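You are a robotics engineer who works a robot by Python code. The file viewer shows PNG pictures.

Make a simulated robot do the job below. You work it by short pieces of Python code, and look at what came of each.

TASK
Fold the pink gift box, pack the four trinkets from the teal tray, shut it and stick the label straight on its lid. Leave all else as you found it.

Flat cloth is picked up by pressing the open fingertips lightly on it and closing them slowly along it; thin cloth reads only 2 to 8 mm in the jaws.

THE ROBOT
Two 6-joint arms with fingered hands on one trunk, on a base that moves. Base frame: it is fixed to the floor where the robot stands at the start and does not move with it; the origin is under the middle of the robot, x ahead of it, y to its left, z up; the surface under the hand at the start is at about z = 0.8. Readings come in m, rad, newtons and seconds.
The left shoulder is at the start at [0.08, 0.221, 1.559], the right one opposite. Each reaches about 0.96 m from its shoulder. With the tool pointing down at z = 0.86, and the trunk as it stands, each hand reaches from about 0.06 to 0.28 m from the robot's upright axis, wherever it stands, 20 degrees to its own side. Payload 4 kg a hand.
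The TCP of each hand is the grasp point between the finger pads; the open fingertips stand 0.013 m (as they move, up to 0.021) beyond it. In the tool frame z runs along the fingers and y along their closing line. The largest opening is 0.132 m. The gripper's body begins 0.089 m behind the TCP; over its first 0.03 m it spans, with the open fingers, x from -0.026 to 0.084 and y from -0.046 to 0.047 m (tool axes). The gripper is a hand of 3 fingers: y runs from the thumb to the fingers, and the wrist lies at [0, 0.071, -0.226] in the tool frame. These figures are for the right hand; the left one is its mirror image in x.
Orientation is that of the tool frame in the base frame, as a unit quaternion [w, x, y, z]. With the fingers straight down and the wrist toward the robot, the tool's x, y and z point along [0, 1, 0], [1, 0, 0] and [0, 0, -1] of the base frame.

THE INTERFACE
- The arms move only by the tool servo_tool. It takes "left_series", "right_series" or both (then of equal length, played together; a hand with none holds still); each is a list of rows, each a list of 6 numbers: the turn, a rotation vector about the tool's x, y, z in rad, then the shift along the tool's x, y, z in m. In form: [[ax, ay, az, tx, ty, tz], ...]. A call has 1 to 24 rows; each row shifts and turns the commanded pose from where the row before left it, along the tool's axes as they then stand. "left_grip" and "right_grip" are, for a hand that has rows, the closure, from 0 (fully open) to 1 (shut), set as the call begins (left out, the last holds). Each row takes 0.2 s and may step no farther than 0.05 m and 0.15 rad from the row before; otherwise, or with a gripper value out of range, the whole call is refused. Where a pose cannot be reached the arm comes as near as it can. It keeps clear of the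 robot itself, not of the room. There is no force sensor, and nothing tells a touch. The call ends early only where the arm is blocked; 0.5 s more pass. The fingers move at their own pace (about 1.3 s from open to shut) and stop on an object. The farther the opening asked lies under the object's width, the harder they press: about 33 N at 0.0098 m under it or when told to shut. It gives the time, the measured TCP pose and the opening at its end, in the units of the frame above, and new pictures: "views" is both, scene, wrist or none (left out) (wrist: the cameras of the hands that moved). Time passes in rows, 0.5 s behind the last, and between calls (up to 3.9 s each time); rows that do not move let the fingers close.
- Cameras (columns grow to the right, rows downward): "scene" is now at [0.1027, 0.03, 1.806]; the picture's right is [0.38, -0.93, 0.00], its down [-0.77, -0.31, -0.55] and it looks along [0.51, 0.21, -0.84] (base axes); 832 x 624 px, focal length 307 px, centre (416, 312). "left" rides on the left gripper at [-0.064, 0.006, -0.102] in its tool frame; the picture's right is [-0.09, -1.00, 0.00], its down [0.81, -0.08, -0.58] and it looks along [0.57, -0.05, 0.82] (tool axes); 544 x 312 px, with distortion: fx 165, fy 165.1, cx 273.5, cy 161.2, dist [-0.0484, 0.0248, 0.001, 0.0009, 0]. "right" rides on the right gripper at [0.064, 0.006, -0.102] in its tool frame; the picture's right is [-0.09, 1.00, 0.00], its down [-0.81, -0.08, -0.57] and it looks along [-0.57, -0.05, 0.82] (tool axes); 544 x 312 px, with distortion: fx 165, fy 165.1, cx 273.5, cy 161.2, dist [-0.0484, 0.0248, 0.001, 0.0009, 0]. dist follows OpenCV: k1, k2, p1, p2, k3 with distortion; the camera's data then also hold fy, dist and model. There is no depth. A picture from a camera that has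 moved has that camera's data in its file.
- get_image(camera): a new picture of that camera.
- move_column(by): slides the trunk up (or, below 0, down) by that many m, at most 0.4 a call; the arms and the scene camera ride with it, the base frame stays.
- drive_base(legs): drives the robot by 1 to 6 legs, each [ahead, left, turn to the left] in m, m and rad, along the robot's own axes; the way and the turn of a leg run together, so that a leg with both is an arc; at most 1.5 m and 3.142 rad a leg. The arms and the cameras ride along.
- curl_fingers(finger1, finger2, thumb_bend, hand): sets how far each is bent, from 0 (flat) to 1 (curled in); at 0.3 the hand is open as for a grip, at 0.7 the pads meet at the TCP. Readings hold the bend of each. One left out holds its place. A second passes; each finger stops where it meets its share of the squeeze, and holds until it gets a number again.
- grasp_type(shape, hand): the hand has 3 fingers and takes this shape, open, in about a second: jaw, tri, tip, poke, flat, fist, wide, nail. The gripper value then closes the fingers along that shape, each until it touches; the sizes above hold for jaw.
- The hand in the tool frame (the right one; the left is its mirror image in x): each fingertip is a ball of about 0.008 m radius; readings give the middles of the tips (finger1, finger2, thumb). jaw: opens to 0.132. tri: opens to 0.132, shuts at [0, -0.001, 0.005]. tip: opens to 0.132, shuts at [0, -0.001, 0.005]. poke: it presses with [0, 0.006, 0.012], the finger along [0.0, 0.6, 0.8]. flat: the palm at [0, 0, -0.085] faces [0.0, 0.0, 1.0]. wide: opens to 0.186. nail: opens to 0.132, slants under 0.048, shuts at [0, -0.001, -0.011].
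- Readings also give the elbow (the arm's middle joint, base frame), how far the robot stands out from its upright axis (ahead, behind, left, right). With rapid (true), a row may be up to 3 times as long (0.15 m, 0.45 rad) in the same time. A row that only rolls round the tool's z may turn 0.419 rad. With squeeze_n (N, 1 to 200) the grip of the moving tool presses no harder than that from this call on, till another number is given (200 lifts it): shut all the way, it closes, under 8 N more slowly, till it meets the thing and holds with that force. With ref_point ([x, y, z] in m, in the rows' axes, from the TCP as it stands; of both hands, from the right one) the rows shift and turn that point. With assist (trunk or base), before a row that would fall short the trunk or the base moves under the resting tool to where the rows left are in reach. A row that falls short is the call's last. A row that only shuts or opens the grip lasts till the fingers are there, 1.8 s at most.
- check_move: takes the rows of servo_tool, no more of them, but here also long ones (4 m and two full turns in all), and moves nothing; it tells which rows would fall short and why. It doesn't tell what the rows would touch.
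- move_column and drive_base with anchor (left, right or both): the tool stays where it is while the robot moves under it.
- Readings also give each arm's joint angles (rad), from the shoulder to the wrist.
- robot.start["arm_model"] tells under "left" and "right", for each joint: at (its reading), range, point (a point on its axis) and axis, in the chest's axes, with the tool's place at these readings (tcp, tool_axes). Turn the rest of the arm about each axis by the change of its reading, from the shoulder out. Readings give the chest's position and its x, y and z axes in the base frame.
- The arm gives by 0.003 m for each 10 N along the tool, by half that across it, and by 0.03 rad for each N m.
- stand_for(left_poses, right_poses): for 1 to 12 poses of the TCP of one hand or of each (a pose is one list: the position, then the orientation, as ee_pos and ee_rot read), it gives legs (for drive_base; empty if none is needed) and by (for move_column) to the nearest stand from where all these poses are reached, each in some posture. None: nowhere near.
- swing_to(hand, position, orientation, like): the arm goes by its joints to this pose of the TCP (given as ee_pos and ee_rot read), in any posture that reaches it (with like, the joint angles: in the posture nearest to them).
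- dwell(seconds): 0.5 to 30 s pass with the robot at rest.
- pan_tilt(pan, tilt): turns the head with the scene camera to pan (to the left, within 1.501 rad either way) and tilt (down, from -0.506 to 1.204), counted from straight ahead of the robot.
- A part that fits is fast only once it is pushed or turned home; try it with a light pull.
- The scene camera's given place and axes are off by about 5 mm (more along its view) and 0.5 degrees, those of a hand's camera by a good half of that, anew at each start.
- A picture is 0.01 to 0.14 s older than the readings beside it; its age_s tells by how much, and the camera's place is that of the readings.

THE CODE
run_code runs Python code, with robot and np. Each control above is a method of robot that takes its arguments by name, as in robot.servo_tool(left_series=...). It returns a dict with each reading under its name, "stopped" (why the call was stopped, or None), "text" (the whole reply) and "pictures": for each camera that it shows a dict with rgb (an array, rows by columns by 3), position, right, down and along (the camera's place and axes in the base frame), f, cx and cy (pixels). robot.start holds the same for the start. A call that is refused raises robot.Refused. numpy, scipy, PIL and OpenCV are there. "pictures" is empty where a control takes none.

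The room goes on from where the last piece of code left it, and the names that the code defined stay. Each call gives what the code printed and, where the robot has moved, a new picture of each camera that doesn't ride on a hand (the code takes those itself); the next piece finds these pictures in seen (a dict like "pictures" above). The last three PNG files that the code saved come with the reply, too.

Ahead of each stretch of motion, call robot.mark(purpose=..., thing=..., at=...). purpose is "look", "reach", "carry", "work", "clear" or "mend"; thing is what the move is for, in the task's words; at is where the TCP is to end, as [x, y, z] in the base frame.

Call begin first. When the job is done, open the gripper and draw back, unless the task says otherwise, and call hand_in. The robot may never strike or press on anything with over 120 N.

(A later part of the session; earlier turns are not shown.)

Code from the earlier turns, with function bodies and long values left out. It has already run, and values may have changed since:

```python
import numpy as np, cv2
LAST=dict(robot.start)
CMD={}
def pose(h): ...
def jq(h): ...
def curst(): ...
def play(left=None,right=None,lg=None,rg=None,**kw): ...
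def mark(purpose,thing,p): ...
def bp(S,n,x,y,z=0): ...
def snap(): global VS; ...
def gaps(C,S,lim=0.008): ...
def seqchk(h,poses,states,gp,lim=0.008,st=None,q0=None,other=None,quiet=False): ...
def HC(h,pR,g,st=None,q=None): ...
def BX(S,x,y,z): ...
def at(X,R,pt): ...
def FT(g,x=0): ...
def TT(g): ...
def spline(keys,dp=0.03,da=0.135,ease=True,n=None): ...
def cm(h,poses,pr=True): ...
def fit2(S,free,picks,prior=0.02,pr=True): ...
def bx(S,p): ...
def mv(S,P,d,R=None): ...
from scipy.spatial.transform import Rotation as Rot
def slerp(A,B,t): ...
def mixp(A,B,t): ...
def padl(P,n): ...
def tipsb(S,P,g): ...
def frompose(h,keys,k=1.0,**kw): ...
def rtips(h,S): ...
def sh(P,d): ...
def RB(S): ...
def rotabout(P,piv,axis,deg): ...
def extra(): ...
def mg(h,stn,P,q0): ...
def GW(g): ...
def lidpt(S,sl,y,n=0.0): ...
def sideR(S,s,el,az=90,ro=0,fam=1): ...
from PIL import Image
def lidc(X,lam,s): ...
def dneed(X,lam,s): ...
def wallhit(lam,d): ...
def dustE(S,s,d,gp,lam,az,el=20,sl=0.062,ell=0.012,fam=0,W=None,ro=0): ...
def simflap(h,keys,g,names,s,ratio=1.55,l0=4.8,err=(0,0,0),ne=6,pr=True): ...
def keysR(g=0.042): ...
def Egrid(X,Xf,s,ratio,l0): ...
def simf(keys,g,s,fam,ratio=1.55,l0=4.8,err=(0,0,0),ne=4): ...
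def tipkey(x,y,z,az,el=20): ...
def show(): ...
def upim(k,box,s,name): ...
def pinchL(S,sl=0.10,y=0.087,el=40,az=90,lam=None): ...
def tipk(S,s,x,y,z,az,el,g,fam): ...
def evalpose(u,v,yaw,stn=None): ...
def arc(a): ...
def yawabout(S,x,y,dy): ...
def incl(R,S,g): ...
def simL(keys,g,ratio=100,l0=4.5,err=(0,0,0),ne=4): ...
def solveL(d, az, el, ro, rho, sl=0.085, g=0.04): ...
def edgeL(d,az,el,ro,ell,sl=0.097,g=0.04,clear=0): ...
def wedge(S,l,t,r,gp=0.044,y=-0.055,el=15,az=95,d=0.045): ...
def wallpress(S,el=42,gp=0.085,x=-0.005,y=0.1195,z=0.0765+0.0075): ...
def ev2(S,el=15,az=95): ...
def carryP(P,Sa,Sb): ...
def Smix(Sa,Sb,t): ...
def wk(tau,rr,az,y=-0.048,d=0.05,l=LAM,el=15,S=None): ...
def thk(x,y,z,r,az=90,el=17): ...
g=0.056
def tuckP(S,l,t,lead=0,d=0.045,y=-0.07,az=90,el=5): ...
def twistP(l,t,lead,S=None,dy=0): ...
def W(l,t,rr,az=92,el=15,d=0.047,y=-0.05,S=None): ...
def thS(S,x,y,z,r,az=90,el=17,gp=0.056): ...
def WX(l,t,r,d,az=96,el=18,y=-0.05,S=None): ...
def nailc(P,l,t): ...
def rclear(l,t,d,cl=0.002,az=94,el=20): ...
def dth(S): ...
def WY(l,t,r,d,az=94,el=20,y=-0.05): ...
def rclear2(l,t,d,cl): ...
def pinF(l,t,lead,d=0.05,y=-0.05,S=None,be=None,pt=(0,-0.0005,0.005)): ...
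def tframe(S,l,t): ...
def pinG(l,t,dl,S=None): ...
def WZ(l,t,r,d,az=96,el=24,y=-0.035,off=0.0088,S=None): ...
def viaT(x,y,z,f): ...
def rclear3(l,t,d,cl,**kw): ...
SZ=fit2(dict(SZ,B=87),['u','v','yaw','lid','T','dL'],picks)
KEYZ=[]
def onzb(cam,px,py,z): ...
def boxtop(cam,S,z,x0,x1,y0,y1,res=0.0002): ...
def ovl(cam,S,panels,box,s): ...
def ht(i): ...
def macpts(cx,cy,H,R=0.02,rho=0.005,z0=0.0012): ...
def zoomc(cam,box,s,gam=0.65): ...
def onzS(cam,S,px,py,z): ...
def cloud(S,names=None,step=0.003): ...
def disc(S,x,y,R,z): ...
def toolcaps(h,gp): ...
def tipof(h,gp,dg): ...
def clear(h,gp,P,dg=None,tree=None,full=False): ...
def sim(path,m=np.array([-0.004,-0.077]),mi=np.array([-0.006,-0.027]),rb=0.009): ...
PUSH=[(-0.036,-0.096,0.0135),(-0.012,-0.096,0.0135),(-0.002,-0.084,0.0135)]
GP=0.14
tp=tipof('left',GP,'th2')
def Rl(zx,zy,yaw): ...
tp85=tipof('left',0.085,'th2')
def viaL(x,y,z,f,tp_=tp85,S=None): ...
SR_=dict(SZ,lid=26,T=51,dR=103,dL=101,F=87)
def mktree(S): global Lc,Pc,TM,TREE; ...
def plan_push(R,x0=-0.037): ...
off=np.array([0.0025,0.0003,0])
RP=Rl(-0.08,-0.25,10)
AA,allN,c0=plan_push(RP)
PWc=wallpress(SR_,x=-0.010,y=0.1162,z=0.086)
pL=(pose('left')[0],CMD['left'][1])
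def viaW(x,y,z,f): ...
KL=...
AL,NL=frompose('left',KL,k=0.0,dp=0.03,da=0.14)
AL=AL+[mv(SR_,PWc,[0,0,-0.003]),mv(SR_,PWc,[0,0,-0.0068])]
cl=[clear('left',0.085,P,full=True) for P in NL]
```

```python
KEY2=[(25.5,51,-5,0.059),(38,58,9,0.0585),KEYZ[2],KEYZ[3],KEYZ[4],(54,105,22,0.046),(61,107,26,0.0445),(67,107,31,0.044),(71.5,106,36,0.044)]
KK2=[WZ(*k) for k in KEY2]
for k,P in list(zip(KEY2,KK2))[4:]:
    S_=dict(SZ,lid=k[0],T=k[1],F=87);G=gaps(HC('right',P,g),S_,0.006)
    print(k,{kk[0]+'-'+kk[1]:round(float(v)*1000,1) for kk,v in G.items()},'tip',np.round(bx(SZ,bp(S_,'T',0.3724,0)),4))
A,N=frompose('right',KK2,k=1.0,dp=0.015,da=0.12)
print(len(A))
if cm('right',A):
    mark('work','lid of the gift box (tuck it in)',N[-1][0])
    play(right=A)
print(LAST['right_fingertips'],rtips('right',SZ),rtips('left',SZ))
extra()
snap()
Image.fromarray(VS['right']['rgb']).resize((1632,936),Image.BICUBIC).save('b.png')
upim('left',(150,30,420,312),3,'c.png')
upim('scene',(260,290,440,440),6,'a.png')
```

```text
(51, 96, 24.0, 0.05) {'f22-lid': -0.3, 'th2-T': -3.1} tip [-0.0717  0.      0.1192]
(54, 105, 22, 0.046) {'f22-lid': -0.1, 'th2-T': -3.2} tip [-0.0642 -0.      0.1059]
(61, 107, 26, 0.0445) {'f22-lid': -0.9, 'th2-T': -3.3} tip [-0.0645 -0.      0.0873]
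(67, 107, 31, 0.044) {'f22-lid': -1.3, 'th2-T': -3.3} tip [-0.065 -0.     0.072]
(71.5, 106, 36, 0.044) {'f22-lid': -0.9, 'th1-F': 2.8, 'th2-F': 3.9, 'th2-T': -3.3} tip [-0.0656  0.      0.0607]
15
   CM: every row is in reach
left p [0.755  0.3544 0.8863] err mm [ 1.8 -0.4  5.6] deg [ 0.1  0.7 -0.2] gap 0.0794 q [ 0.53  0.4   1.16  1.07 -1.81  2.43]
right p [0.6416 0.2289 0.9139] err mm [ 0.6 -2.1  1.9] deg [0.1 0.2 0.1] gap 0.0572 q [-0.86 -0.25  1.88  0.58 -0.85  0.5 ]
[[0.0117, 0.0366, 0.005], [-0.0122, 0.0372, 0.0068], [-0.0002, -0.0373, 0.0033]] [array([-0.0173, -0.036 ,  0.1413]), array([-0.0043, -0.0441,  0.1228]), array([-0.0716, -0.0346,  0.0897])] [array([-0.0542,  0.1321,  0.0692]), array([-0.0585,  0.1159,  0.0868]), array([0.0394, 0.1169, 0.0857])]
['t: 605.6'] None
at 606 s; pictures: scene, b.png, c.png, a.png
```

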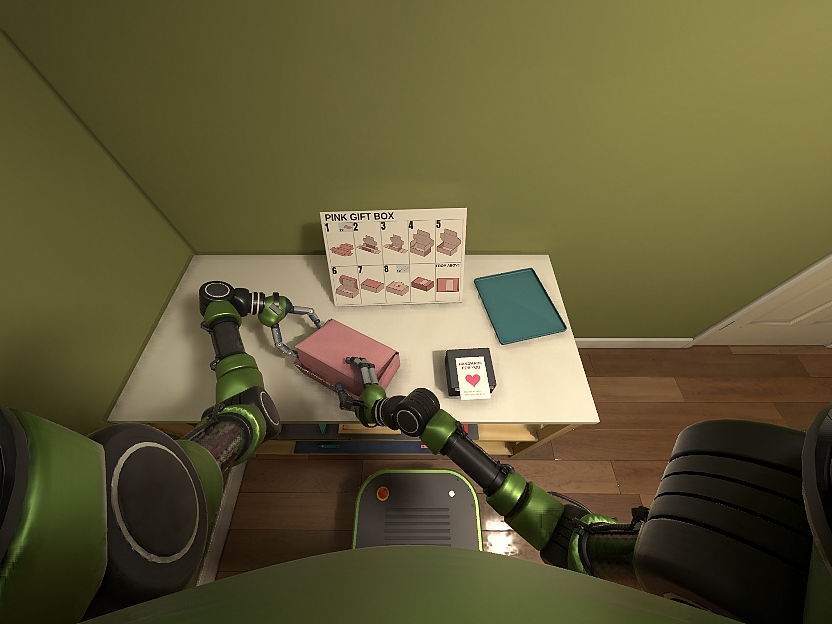

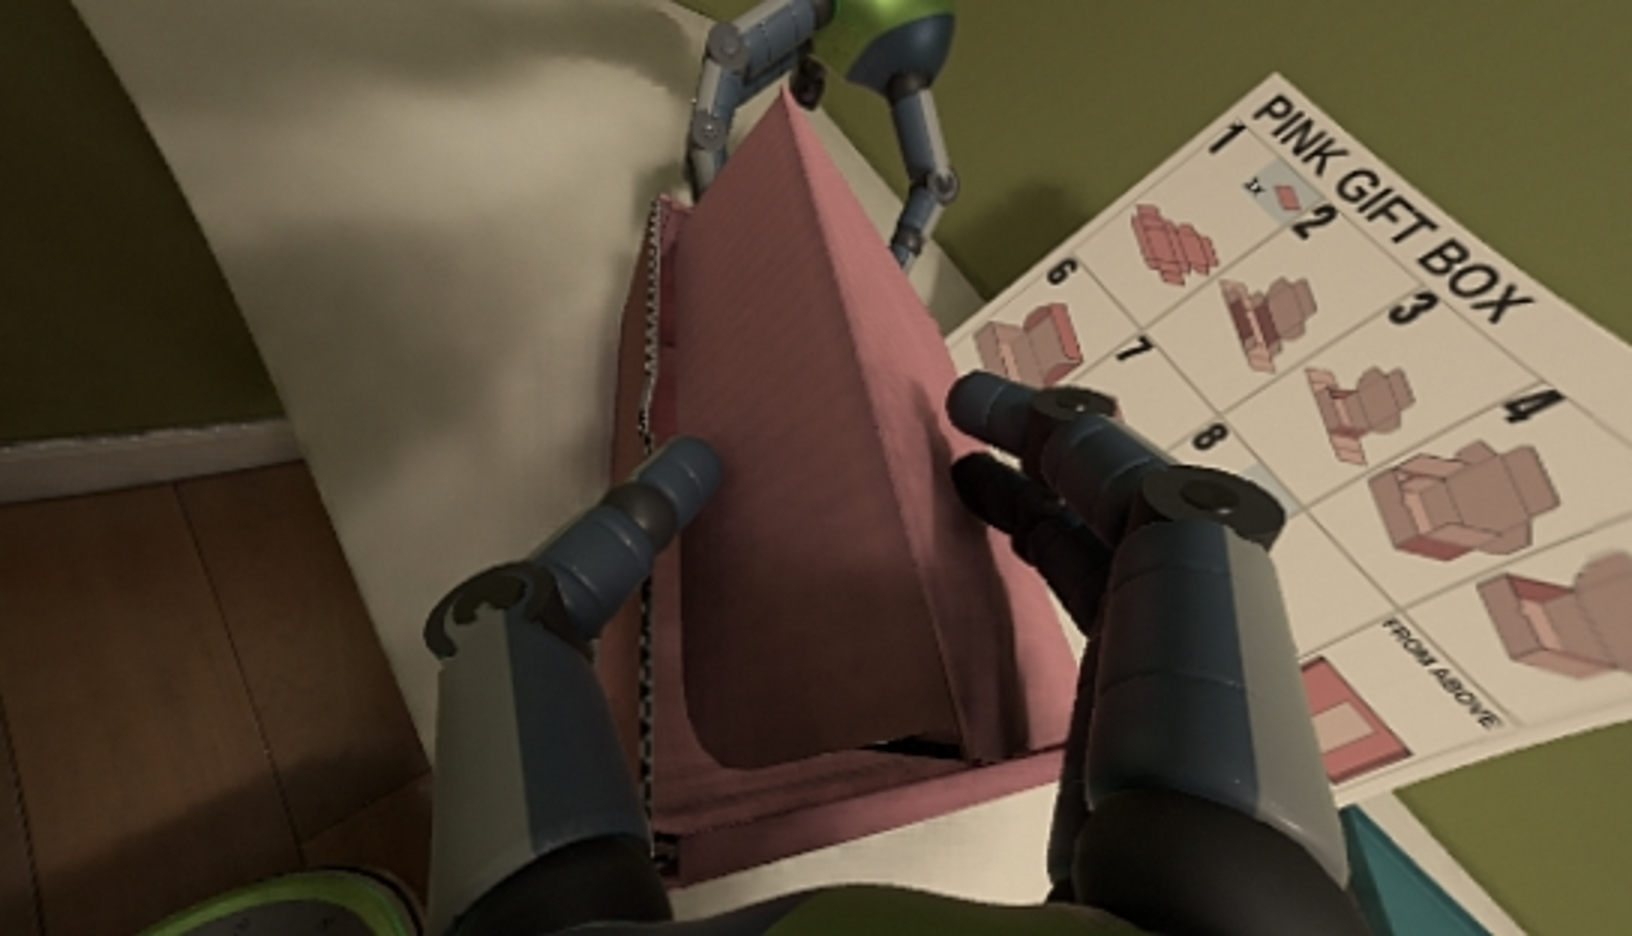

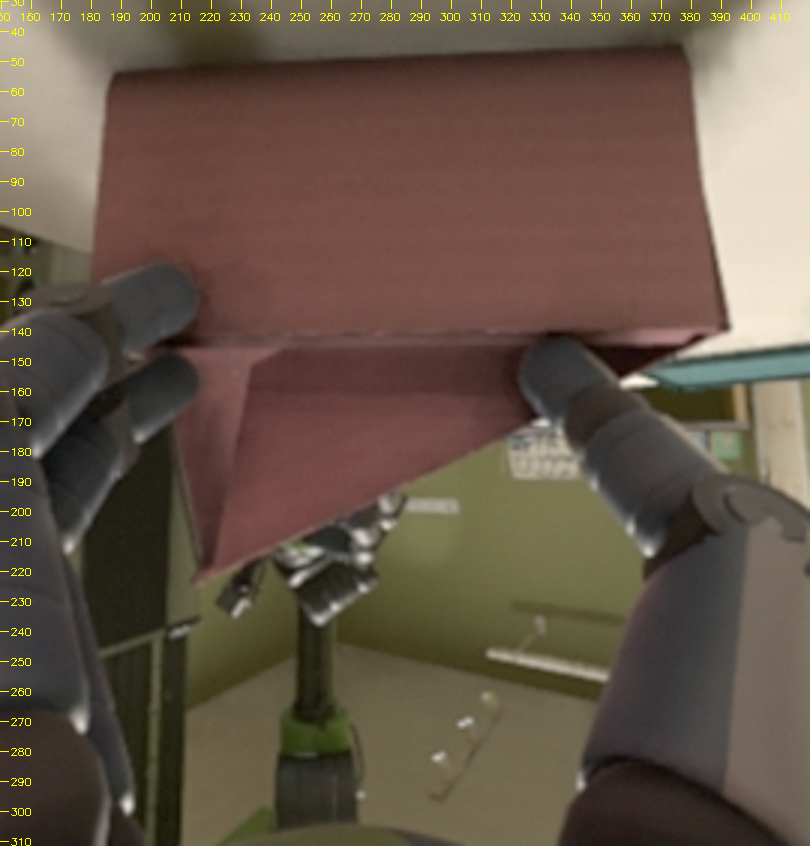

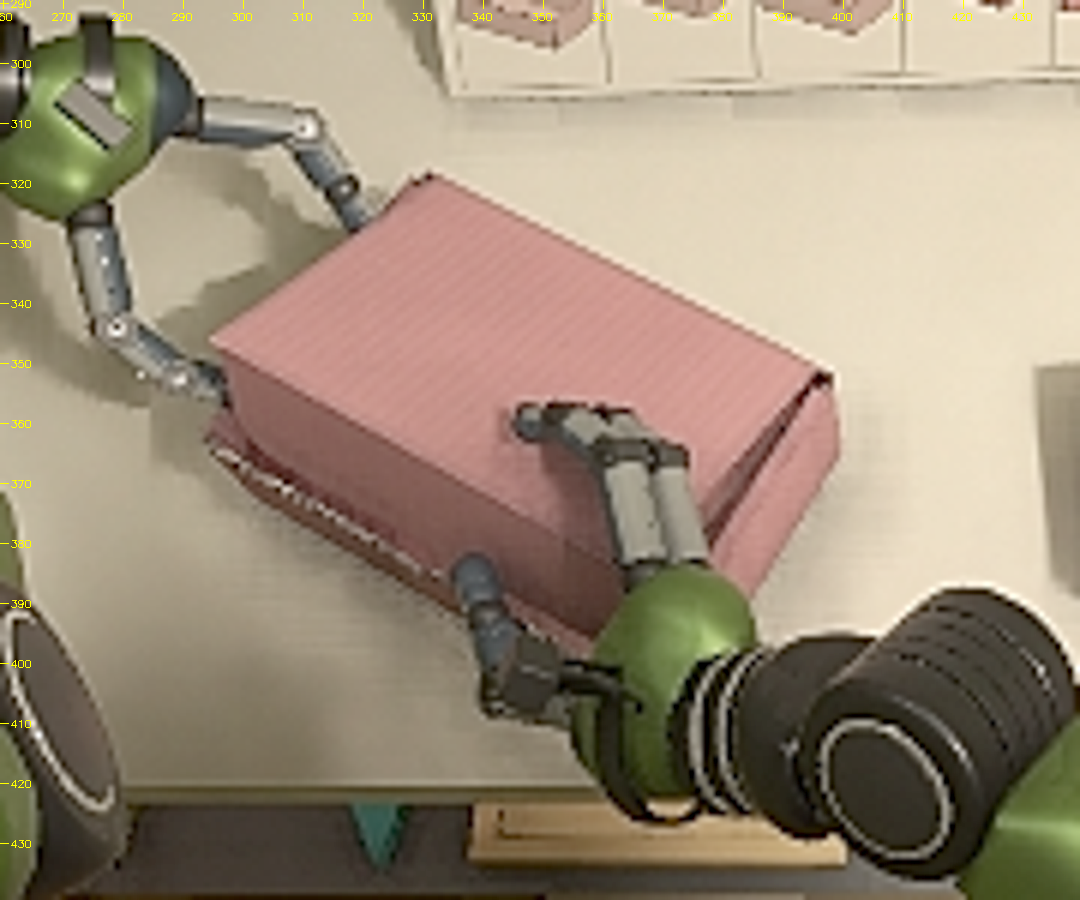

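```python
picks=[('right','lid',(0.3027,-0.1073),323,253),('right','lid',(0.3027,0.1073),261.5,28.5),
('right','T',('e',(0.3724,0.08),(0.3724,-0.08)),226,115),('right','T',('e',(0.3724,0.08),(0.3724,-0.08)),228,225),
('right','F',(-0.1527,0.1151),219.5,67),('right','F',('e',(-0.1527,0.1151),(-0.1527,-0.1151)),215,240),
('scene','lid',(0.3027,0.1073),294.2,346),('scene','F',(-0.1527,0.1151),293.5,362.7),('scene','B',(0.1522,-0.1151),398,352),('scene','B',(0.1522,0.1151),331,318.3),
('left','lid',(0.3027,0.1073),214.5,223.5),('left','T',('e',(0.3027,0.1027),(0.3524,0.1027)),210,190),('left','dL',('e',(0.1542,0.1073),(0.2967,0.1073)),290,185),
('left','base',(-0.0772,0.12,-0.001),186,53.7),('left','base',(0.0772,0.12,-0.001),378.5,44.5),('left','base',(0.0752,0.12,0.076),389,138.5)]
SQ=fit2(dict(SZ,lid=70,T=104,F=87),['u','v','yaw','F','B','lid','T'],picks)
print(dth(SQ),'tip',np.round(bx(SQ,bp(SQ,'T',0.3724,0)),4),'crease',np.round(bx(SQ,bp(SQ,'T',0.3027,0)),4),'F top',np.round(bx(SQ,bp(SQ,'F',-0.1527,0)),4))
t_=rtips('right',SQ)[1];a=bx(SQ,bp(SQ,'lid',0.3027,0));b=bx(SQ,bp(SQ,'lid',0.1522,0));e=(b-a)/np.linalg.norm(b-a);sf=(t_-a)@e;of=(t_-a)@np.array([-e[2],0,e[0]]);print('f2 along',sf,'off',of,t_)
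print(rtips('left',SQ))
```

```text
{'u': 0.7021, 'v': 0.2433, 'yaw': -29.2297, 'F': 86.9114, 'B': 86.4073, 'lid': 68.6529, 'T': 100.9975} res [ 0.2 -0.5 -1.1 -0.8  0.  -0.1 -0.2 -1.2  0.4  0.7  0.4  0.4  0.6 -0.1  0.4 -0.2 -0.2 -0.1 -1.2 -0.2  1.6  2.5 -2.1  1.1 -0.6 -3.3  0.9]
(0.052, 0.0077) tip [-0.0714  0.      0.0707] crease [-0.0546  0.      0.1383] F top [-0.0813 -0.      0.0754]
f2 along 0.049218814645083424 off 0.005779395283135538 [-0.0075 -0.0455  0.1228]
[array([-0.0541,  0.1316,  0.0692]), array([-0.0587,  0.1154,  0.0868]), array([0.0392, 0.1146, 0.0857])]
at 606 s; pictures: none, as the robot has not moved
```

```python
pR=(pose('right')[0],CMD['right'][1])
def rollP(r,x,z,el=24,az=96):
    R=rotabout((np.zeros(3),sideR(SZ,-1,el,az,0,0)),np.zeros(3),RB(SZ)[:,1],-r)[1]
    return at(BX(SQ,x,-0.036,z),R,TT(g))
print(tipsb(SQ,pR,g))
KC2=[rollP(25,-0.0775,0.0895),rollP(13,-0.085,0.092),rollP(1,-0.092,0.0915),rollP(-2,-0.093,0.091)]
for P in KC2:
    f2=tipsb(SQ,P,g)[1];lam=np.degrees(np.arctan2(0.0819-f2[0],f2[2]-0.0749)+np.arcsin(0.0062/np.hypot(0.0819-f2[0],f2[2]-0.0749)))
    S_=dict(SQ,lid=lam+3.6,T=max(85,178-lam-5))
    print(np.round(tipsb(SQ,P,g),4).tolist(),round(lam,1),{kk[0]+'-'+kk[1]:round(float(v)*1000,1) for kk,v in gaps(HC('right',P,g),S_,0.008).items()})
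A,N=frompose('right',KC2,k=1.0,dp=0.008,da=0.085)
print(len(A));cm('right',A)
CL=CMD['left'];pL=(pose('left')[0],CL[1])
PL=[CL]*3+[sh(CL,[0,0,0.003]),mv(SQ,pL,[0,0.001,0.0015]),mv(SQ,pL,[0,0.010,0.006]),mv(SQ,pL,[0,0.026,0.014]),mv(SQ,pL,[0,0.036,0.02])]
cm('left',PL)
```

```text
[array([-0.0211, -0.037 ,  0.1412]), array([-0.0092, -0.0469,  0.1229]), array([-0.0741, -0.0341,  0.0897])]
[[-0.0157, -0.039, 0.1315], [-0.0075, -0.0489, 0.1112], [-0.0775, -0.036, 0.091]] 71.6 {'f21-lid': 6.5, 'f22-lid': -4.7, 'th2-T': 0.5}
[[-0.0161, -0.0392, 0.1203], [-0.0123, -0.049, 0.0987], [-0.085, -0.036, 0.0935]] 79.5 {'f21-lid': 5.8, 'f22-lid': -4.8, 'th2-T': 5.5}
[[-0.019, -0.0392, 0.1048], [-0.0199, -0.0489, 0.0829], [-0.092, -0.036, 0.093]] 89.0 {'f21-lid': 3.4, 'f22-lid': -4.7}
[[-0.0195, -0.0393, 0.1005], [-0.0215, -0.0489, 0.0786], [-0.093, -0.036, 0.0925]] 91.4 {'f21-lid': 2.6, 'f22-lid': -4.7}
9
   CM: every row is in reach
   CM: every row is in reach
at 606 s; pictures: scene
```

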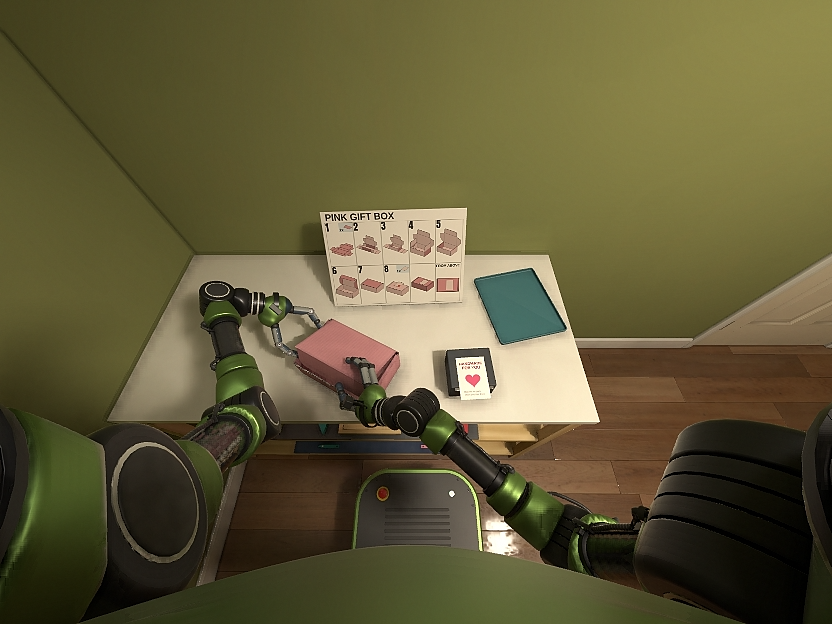

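```python
KC2=[rollP(25,-0.0765,0.0895),rollP(13,-0.082,0.092),rollP(1,-0.086,0.091),rollP(-2.5,-0.0865,0.0905)]
A,N=frompose('right',KC2,k=1.0,dp=0.008,da=0.085)
PLp=padl(PL,len(A))
if cm('right',A):
    mark('work','lid of the gift box (press it shut)',N[-1][0])
    play(left=PLp,right=A)
print(LAST['right_fingertips'],rtips('right',SQ),rtips('left',SQ))
extra()
snap()
Image.fromarray(VS['right']['rgb']).resize((1632,936),Image.BICUBIC).save('b.png')
upim('left',(150,20,420,220),4,'c.png')
upim('scene',(260,290,440,440),6,'a.png')
```

```text
CM: every row is in reach
left p [0.7623 0.3757 0.9005] err mm [-10.2 -10.   -5.8] deg [ 0.6  1.6 -2.7] gap 0.0809 q [ 0.55  0.48  1.07  1.04 -1.86  2.4 ]
right p [0.6468 0.2311 0.919 ] err mm [10.7 -0.3 27.4] deg [-0.7 -7.1  0.3] gap 0.0637 q [-0.66 -0.19  1.8   1.18 -1.04  0.42]
[[0.0117, 0.0366, 0.005], [-0.0118, 0.0521, 0.0052], [0.0001, -0.0365, 0.005]] [array([-0.0056, -0.0332,  0.129 ]), array([ 0.0102, -0.0432,  0.108 ]), array([-0.0778, -0.0287,  0.1135])] [array([-0.0604,  0.1562,  0.0837]), array([-0.0633,  0.1409,  0.1017]), array([0.034 , 0.1346, 0.0987])]
['t: 608.1'] None
at 609 s; pictures: scene, b.png, c.png, a.png
```

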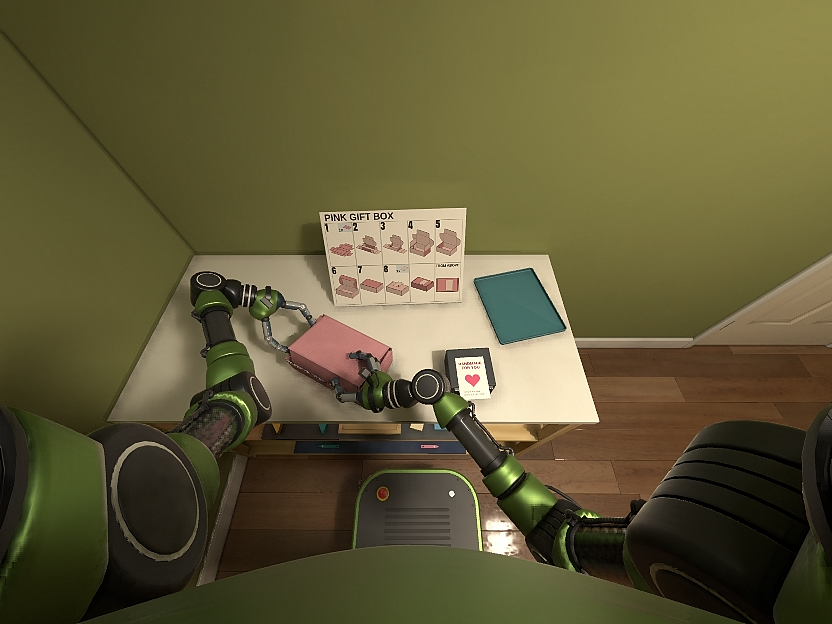

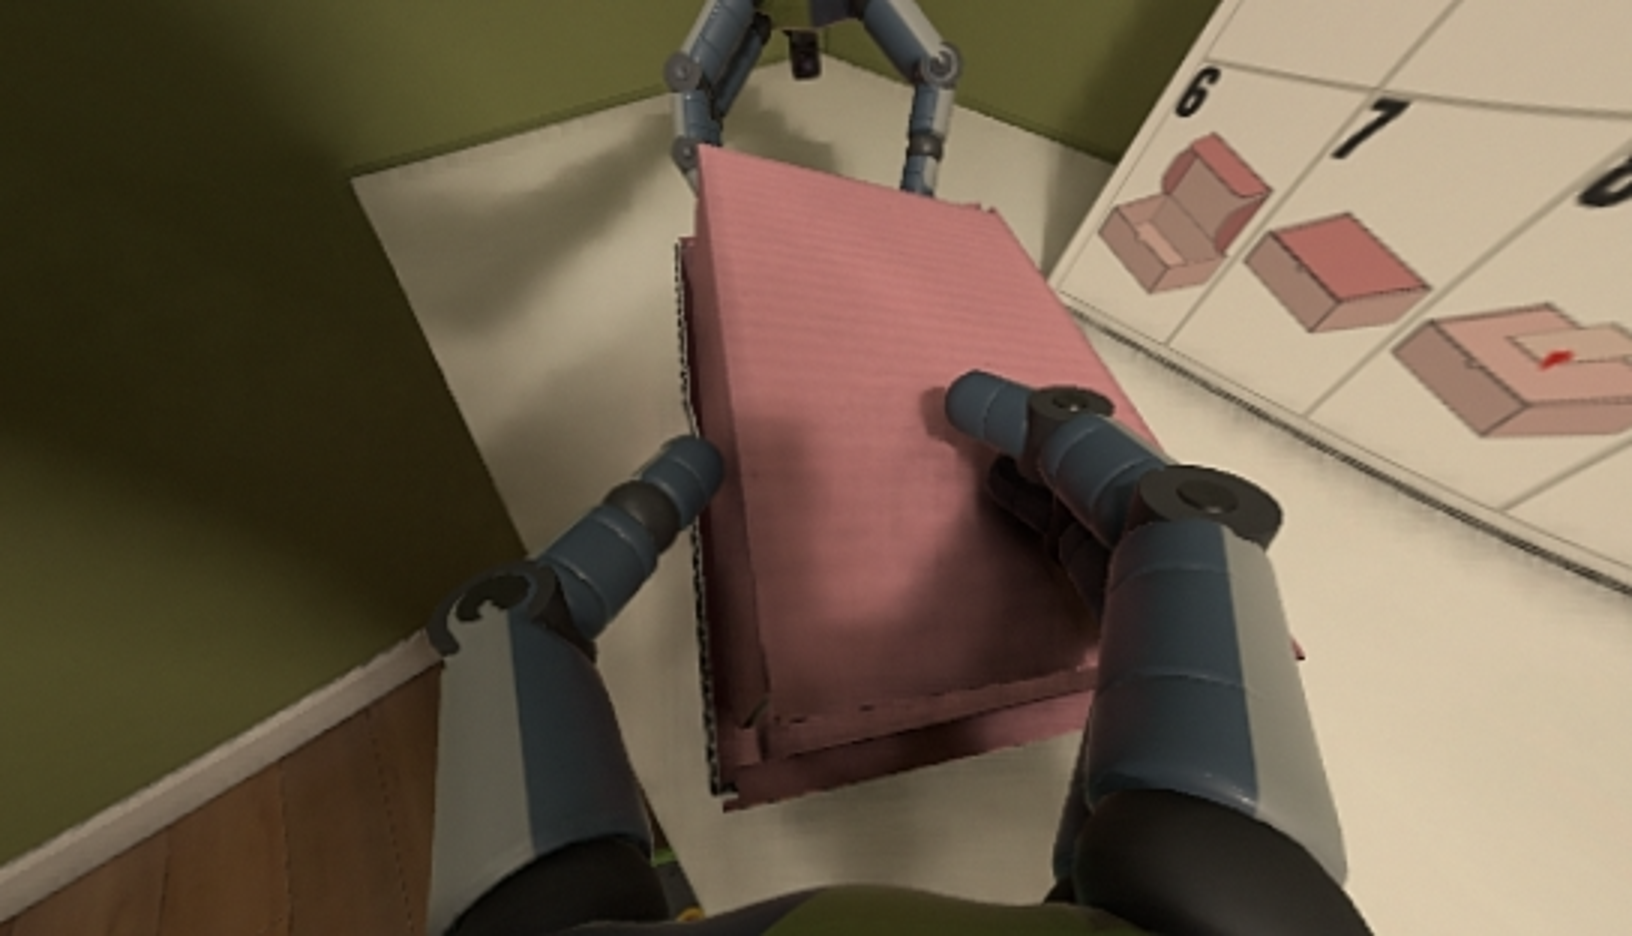

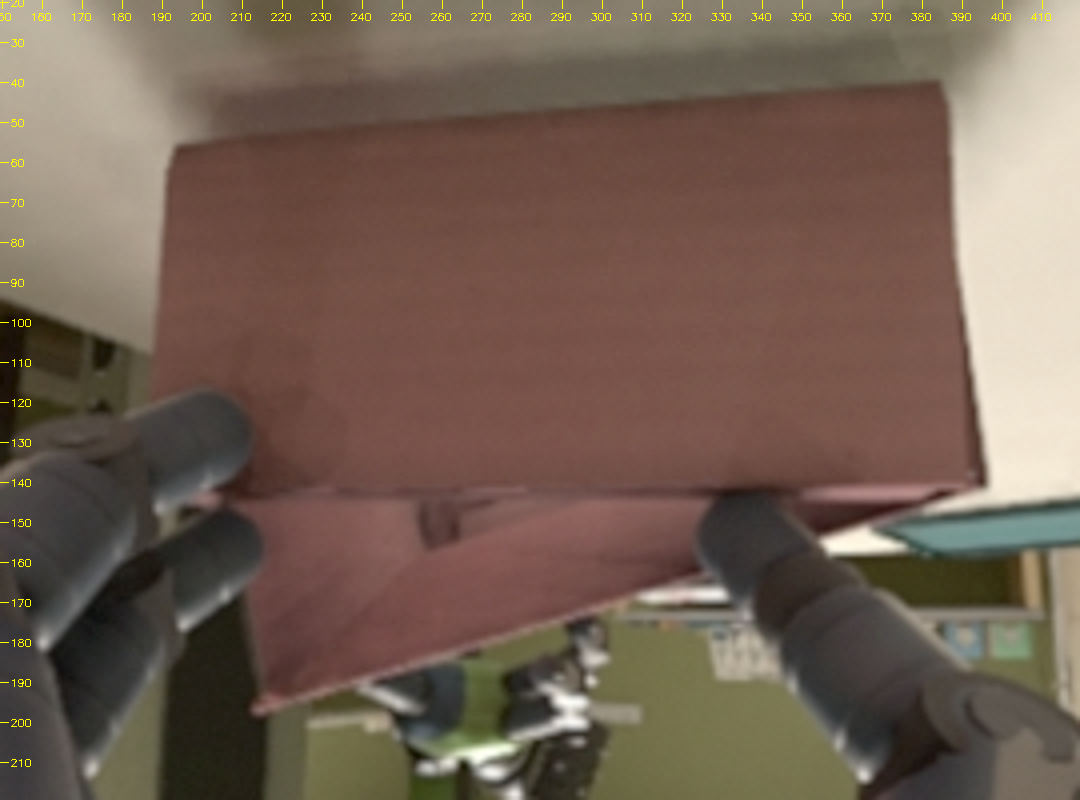

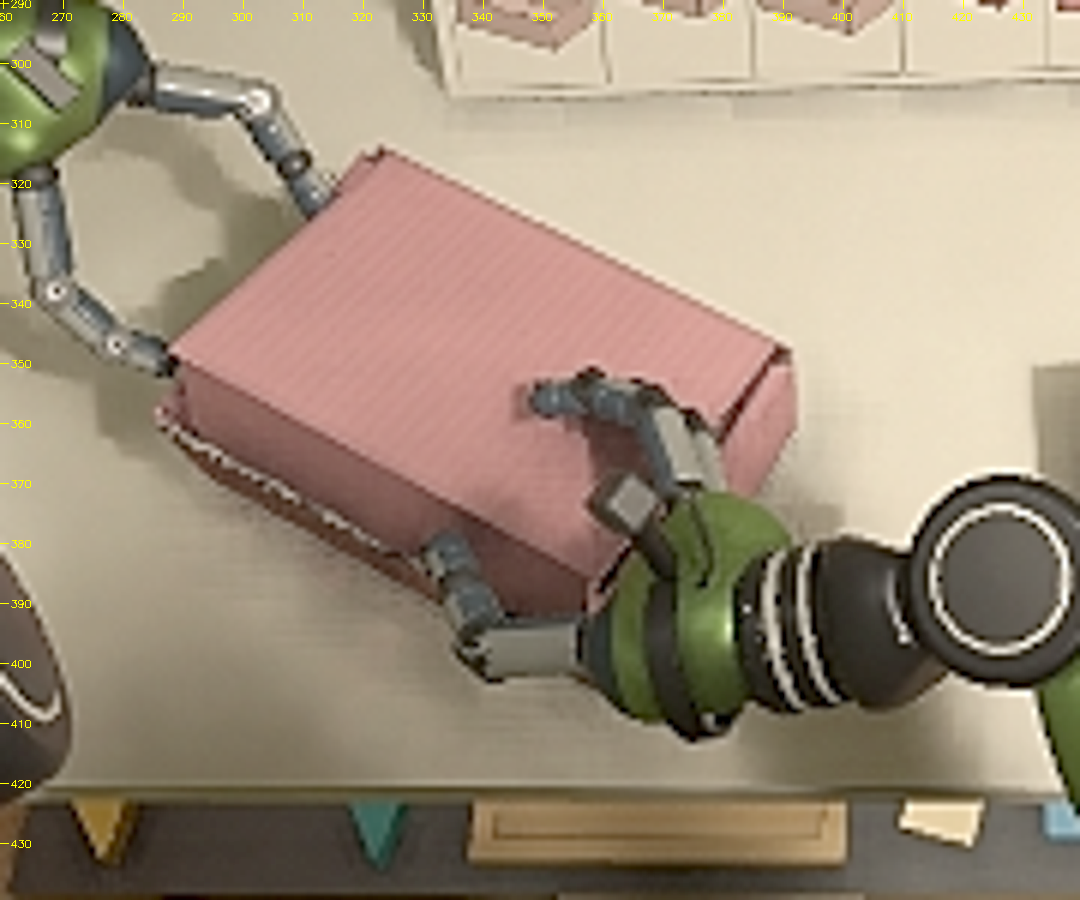

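```python
picks=[('right','lid',(0.3027,-0.1073),259,242),('right','lid',(0.3027,0.1073),233,48),('right','B',(0.1522,0.1151),331.5,70),
('right','F',(-0.1527,0.1151),226,80),('right','F',(-0.1527,-0.1151),238.5,265),
('scene','lid',(0.3027,0.1073),287.2,348.3),('scene','F',(-0.1527,0.1151),285,358),('scene','B',(0.1522,-0.1151),391,347.5),('scene','B',(0.1522,0.1151),322.7,313.7),('scene','lid',(0.3027,-0.1073),357.5,386.5),
('left','lid',(0.3027,0.1073),212.5,197.5),('left','T',('e',(0.3027,0.1027),(0.3524,0.1027)),211,170),('left','lid',('e',(0.1542,0.1073),(0.2967,0.1073)),290,173.5),
('left','base',(-0.0772,0.12,-0.001),192.5,56),('left','base',(0.0772,0.12,-0.001),385.5,39.5),('left','base',(0.0752,0.12,0.076),392,140)]
SJm=fit2(dict(SQ,lid=78,T=95),['u','v','z','yaw','roll','pitch','F','B','lid','T'],picks)
def bxx(S,p):
    o=np.array(bp(S,'base',0,0));ex=np.array(bp(S,'base',1,0))-o;ey=np.array(bp(S,'base',0,1))-o;return np.stack([ex,ey,np.cross(ex,ey)])@(p-o)
for h in('left','right'):
    p,R=pose(h);print(h,[np.round(bxx(SJm,p+R@np.array(t)),4) for t in LAST[h+'_fingertips']])
print([np.round(bp(SJm,'base',x,y),4) for x in(-0.0772,0.0772) for y in(-0.1187,0.1187)])
print('tip',np.round(bxx(SJm,bp(SJm,'T',0.3724,0)),4),'crease',np.round(bxx(SJm,bp(SJm,'T',0.3027,0)),4))
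print(LAST['text'][:200], LAST['right_bend'],LAST['left_bend'],LAST['left_fingertips'])
q_=mg('right',curst(),CMD['right'],jq('right'))[1];print('right q cmd-act',np.round(q_-jq('right'),3))
q_=mg('left',curst(),CMD['left'],jq('left'))[1];print('left q cmd-act',np.round(q_-jq('left'),3))
```

```text
{'u': 0.712, 'v': 0.2636, 'z': 0.8084, 'yaw': -27.5366, 'roll': 3.6975, 'pitch': 1.3378, 'F': 85.7066, 'B': 88.1953, 'lid': 74.4975, 'T': 94.9803} res [-0.6 -1.1 -0.2 -0.7 -0.8 -0.9 -0.7 -0.6  0.2 -1.3  1.2 -0.1  1.2  1.6  0.5  1.6  0.3  0.8  2.1  0.5  1.3 -0.5 -0.  -0.8  1.8  1.7  1.4 -1.2 -2.6  0.4]
left [array([-0.0569,  0.1399,  0.0666]), array([-0.0607,  0.1259,  0.0855]), array([0.0364, 0.1167, 0.0853])]
right [array([-0.0088, -0.0476,  0.1253]), array([ 0.0072, -0.0595,  0.1053]), array([-0.0805, -0.0421,  0.1077])]
[array([0.5886, 0.1944, 0.8026]), array([0.6985, 0.4043, 0.8179]), array([0.7255, 0.123 , 0.799 ]), array([0.8353, 0.3329, 0.8143])]
tip [-0.079  -0.      0.0516] crease [-0.0641 -0.      0.1197]
t: 608.1
left_ee_pos: [0.8315, 0.1758, 0.9005]
left_ee_rot: [-0.379, -0.285, 0.866, -0.155]
left_finger_gap: 0.0809
left_shape: wide
left_bend: [0.45, 0.45, 0.46]
left_fingertips: [[-0.012, 0.0502, 0. [0.53, 0.43, 0.53] [0.45, 0.45, 0.46] [[-0.012, 0.0502, 0.0056], [0.0118, 0.0498, 0.0052], [0.0001, -0.047, 0.0043]]
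right q cmd-act [ 0.003  0.013 -0.076  0.069 -0.009  0.035]
left q cmd-act [ 0.022  0.028 -0.034  0.023  0.034 -0.008]
at 609 s; pictures: none, as the robot has not moved
```

```python
SFl=dict(SJm,u=0.712,v=0.2636,z=0.8015,roll=0,pitch=0,B=87,F=86.5)
pL=pose('left');pRr=pose('right')
def Tm(S):
    o=np.array(bp(S,'base',0,0));ex=np.array(bp(S,'base',1,0))-o;ey=np.array(bp(S,'base',0,1))-o;return o,np.stack([ex,ey,np.cross(ex,ey)],1)
o1,R1=Tm(SJm);o2,R2=Tm(SFl)
PLf=(o2+R2@R1.T@(pL[0]-o1),R2@R1.T@pL[1]);print(np.round(PLf[0]-pL[0],4),tipsb(SFl,PLf,0.08))
# right: f2 as a stop just over the lid at 70 deg
Rr_=rotabout((np.zeros(3),sideR(SFl,-1,26,94,0,0)),np.zeros(3),RB(SFl)[:,1],-6)[1]
Xf=lidpt(dict(SFl,lid=72.5),0.092,-0.056,0.008)
PRf=at(Xf,Rr_,FT(g,-0.012));print(tipsb(SFl,PRf,g),np.round(PRf[0]-pRr[0],4),np.round(PRf[0]-CMD['right'][0],4),np.degrees(Rot.from_matrix(PRf[1]@CMD['right'][1].T).magnitude()))
print({kk[0]+'-'+kk[1]:round(float(v)*1000,1) for kk,v in gaps(HC('right',PRf,g),dict(SFl,lid=72.5,T=95),0.008).items()})
PRs=[mixp(CMD['right'],PRf,t) for t in(0.45,0.8,1,1,1)]
PLs=[mixp(CMD['left'],pL,0.8),mixp(pL,PLf,0.2),mixp(pL,PLf,0.6),mixp(pL,PLf,0.9),PLf]
if cm('left',PLs) and cm('right',PRs):
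    mark('mend','gift box (unload it and set it flat)',PRf[0])
    play(left=PLs,right=PRs)
print(LAST['right_fingertips'],rtips('right',SFl),rtips('left',SFl))
extra()
snap()
Image.fromarray(VS['right']['rgb']).resize((1632,936),Image.BICUBIC).save('b.png')
upim('left',(150,20,420,220),4,'c.png')
upim('scene',(260,290,440,440),6,'a.png')
```

```text
[ 0.0007  0.006  -0.0152] [array([-0.0589,  0.1256,  0.0859]), array([-0.0547,  0.14  ,  0.0671]), array([0.0384, 0.1166, 0.0856])]
[array([-0.0038, -0.0455,  0.1361]), array([-0.0022, -0.056 ,  0.1146]), array([-0.0755, -0.0466,  0.1182])] [0.0061 0.0039 0.0063] [0.0167 0.0036 0.0336] 9.783949761408675
{'f22-lid': -3.0, 'th2-T': 0.5}
   CM: every row is in reach
   CM: every row is in reach
left p [0.7628 0.381  0.8872] err mm [-0.2 -0.7  1.9] deg [0.9 1.2 0. ] gap 0.0887 q [ 0.56  0.52  0.94  1.06 -1.85  2.35]
right p [0.6538 0.2337 0.9286] err mm [ 1.  -1.3  3.3] deg [-0.1 -0.4 -0.2] gap 0.049 q [-0.65 -0.15  1.84  1.07 -1.19  0.53]
[[0.0117, 0.0366, 0.005], [-0.0112, 0.0172, 0.0022], [0.0, -0.0367, 0.004]] [array([-0.0017, -0.0465,  0.1395]), array([-0.0197, -0.0576,  0.118 ]), array([-0.0737, -0.0471,  0.1213])] [array([-0.0578,  0.1401,  0.0703]), array([-0.0617,  0.126 ,  0.0893]), array([0.0479, 0.1155, 0.0872])]
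['t: 613.3'] None
at 614 s; pictures: scene, b.png, c.png, a.png
```

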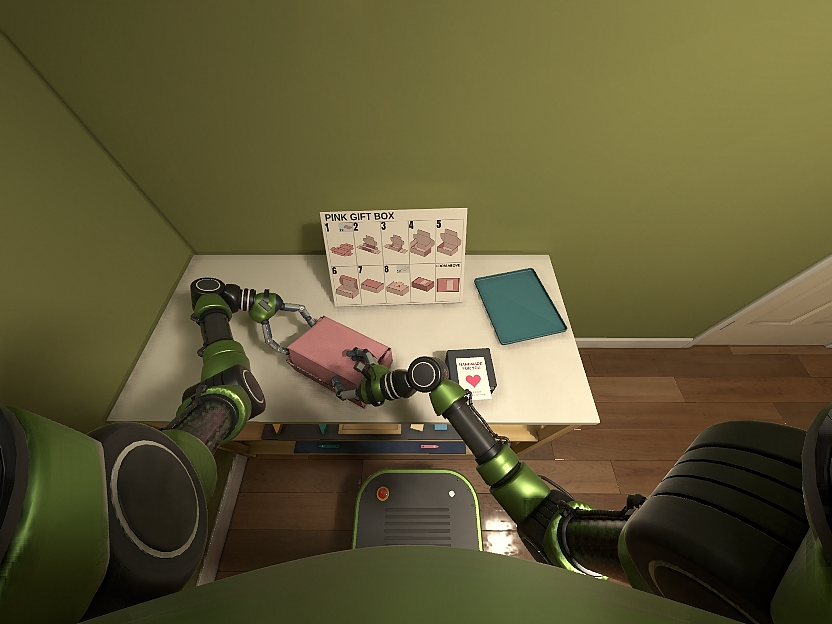

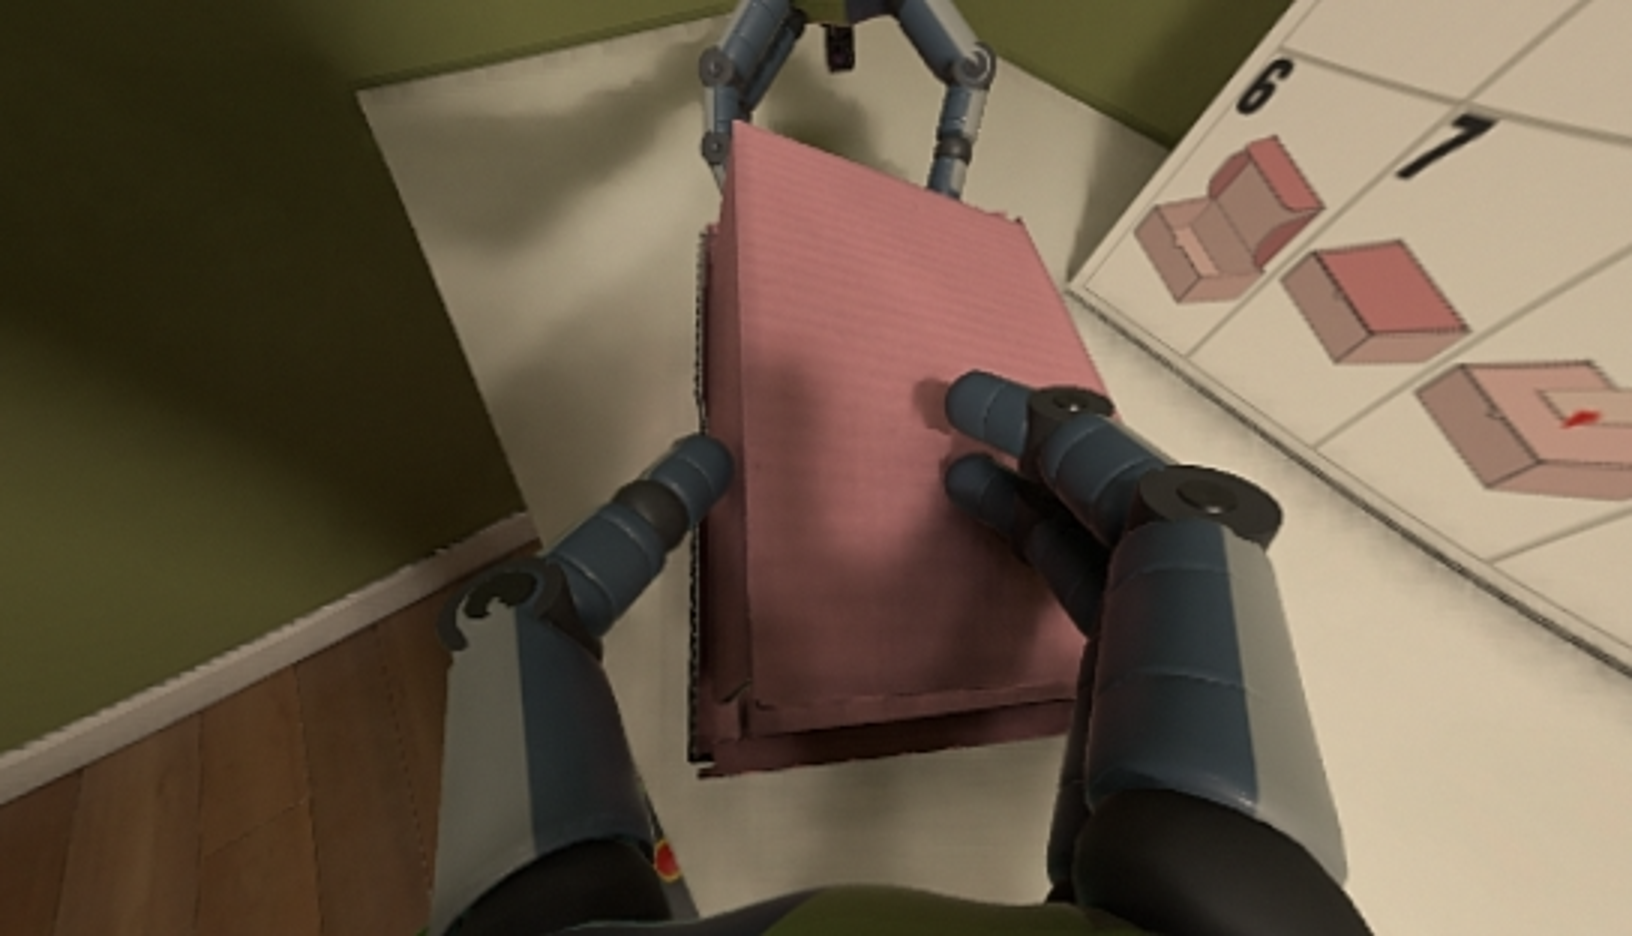

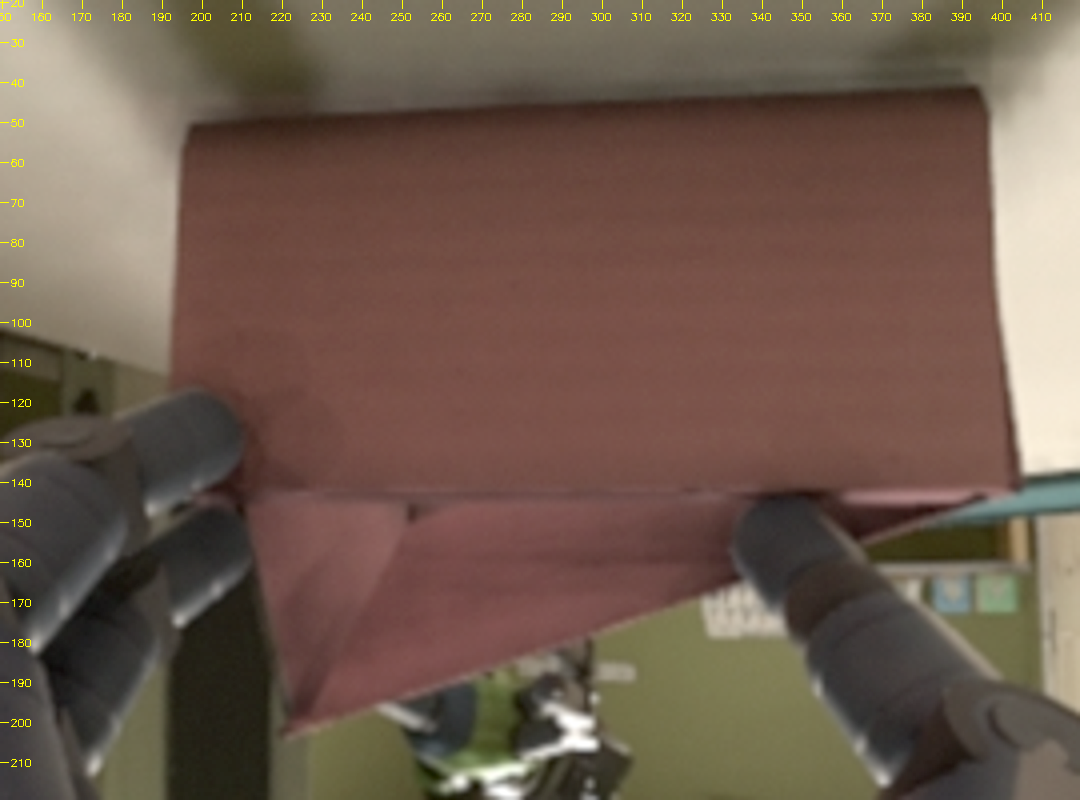

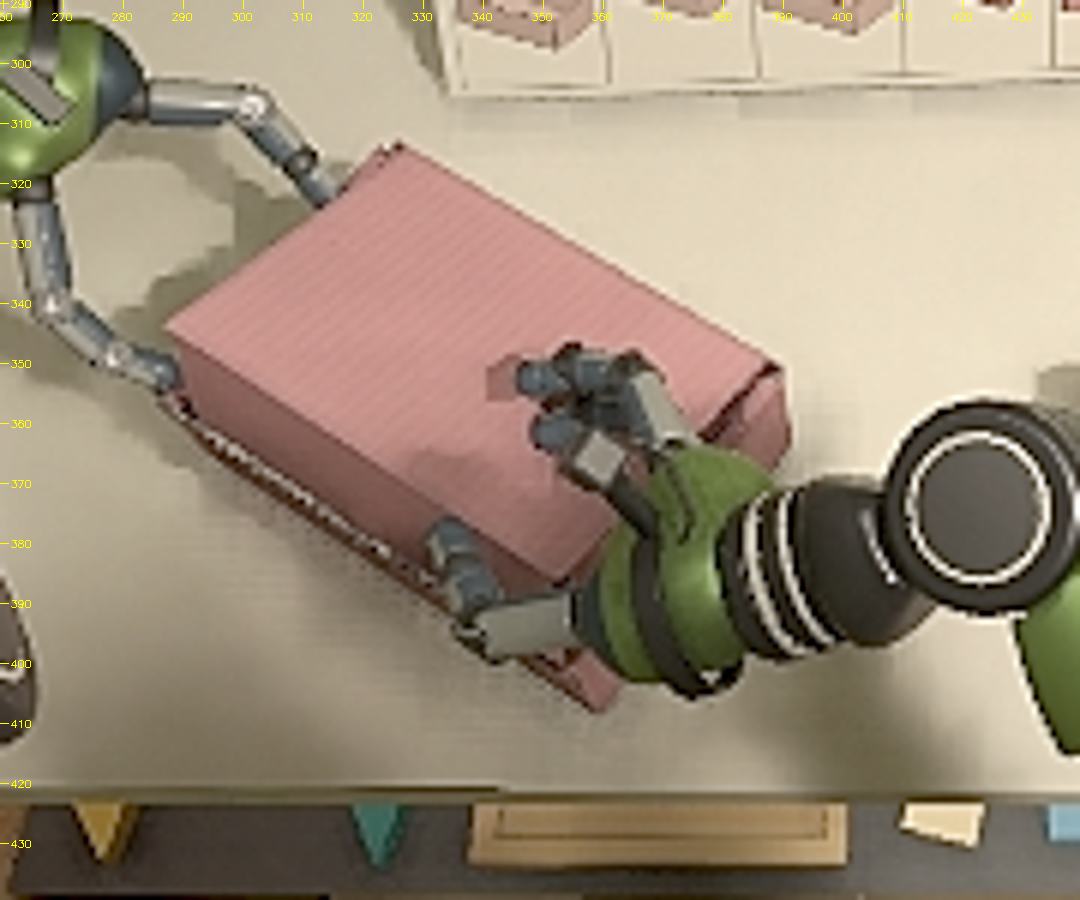

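```python
snap()
picks=[('right','lid',(0.3027,-0.1073),251,238),('right','lid',(0.3027,0.1073),244.5,40),('right','B',(0.1522,0.1151),339.5,73),
('right','F',(-0.1527,0.1151),233.5,77),('right','F',(-0.1527,-0.1151),231,254),
('scene','lid',(0.3027,0.1073),286.5,343.3),('scene','F',(-0.1527,0.1151),286.3,355.5),('scene','B',(0.1522,-0.1151),389.5,350.7),('scene','B',(0.1522,0.1151),325.5,313.3),('scene','lid',(0.3027,-0.1073),353,387),
('left','lid',(0.3027,0.1073),220,203.5),('left','T',('e',(0.3027,0.1027),(0.3524,0.1027)),215,170),('left','lid',('e',(0.1542,0.1073),(0.2967,0.1073)),290,179.5),
('left','base',(-0.0772,0.12,-0.001),196.5,50.5),('left','base',(0.0772,0.12,-0.001),395.5,40.5),('left','base',(0.0752,0.12,0.076),401,141)]
SM=fit2(dict(SFl,lid=74,T=95),['u','v','z','yaw','roll','pitch','F','B','lid','T'],picks)
SM0=fit2(dict(SM,z=0.8015,roll=0,pitch=0),['u','v','yaw','F','B','lid','T'],picks)
for h in('left','right'):
    p,R=pose(h);print(h,[np.round(bxx(SM,p+R@np.array(t)),4) for t in LAST[h+'_fingertips']])
print([np.round(bp(SM,'base',x,y),4) for x in(-0.0772,0.0772) for y in(-0.1187,0.1187)])
print('tip',np.round(bxx(SM,bp(SM,'T',0.3724,0)),4),'crease',np.round(bxx(SM,bp(SM,'T',0.3027,0)),4),'hinge',np.round(bxx(SM,bp(SM,'lid',0.1522,0)),4))
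upim('left',(290,110,410,200),9,'c.png')
upim('right',(280,20,360,100),10,'b.png')
```

```text
{'u': 0.719, 'v': 0.2645, 'z': 0.7995, 'yaw': -28.8425, 'roll': 1.747, 'pitch': -0.3494, 'F': 84.2799, 'B': 89.2871, 'lid': 70.6243, 'T': 96.1859} res [-2.2 -1.3  0.7  1.   1.5 -0.9  1.8 -0.5 -0.2 -1.8  1.6  3.4  0.6  4.2  1.2 -1.4 -1.7  1.4  4.2 -1.3  1.1  1.3  0.   0.1  2.   2.8  1.9 -3.2 -3.7  0.4]
{'u': 0.718, 'v': 0.2617, 'yaw': -28.686, 'F': 84.1836, 'B': 90.0467, 'lid': 69.6685, 'T': 96.1758} res [-2.1 -3.9  0.9  1.   0.9  0.5  2.3  0.4 -0.3 -0.7  1.5  3.2  1.1  4.3  1.3 -2.2 -1.5  1.9  3.7 -2.5  1.   1.1 -0.  -1.   4.2  3.9 -0.3 -3.1 -3.1 -2.5]
left [array([-0.0663,  0.1367,  0.0685]), array([-0.0697,  0.1232,  0.0879]), array([0.0401, 0.1151, 0.0855])]
right [array([-0.0055, -0.0463,  0.143 ]), array([-0.0233, -0.0584,  0.122 ]), array([-0.0775, -0.0491,  0.1253])]
[array([0.5941, 0.1978, 0.7954]), array([0.7086, 0.4057, 0.8027]), array([0.7294, 0.1233, 0.7964]), array([0.8438, 0.3312, 0.8036])]
tip [-0.08  -0.     0.059] crease [-0.0632 -0.      0.1267] hinge [ 0.0781 -0.      0.075 ]
at 614 s; pictures: c.png, b.png
```

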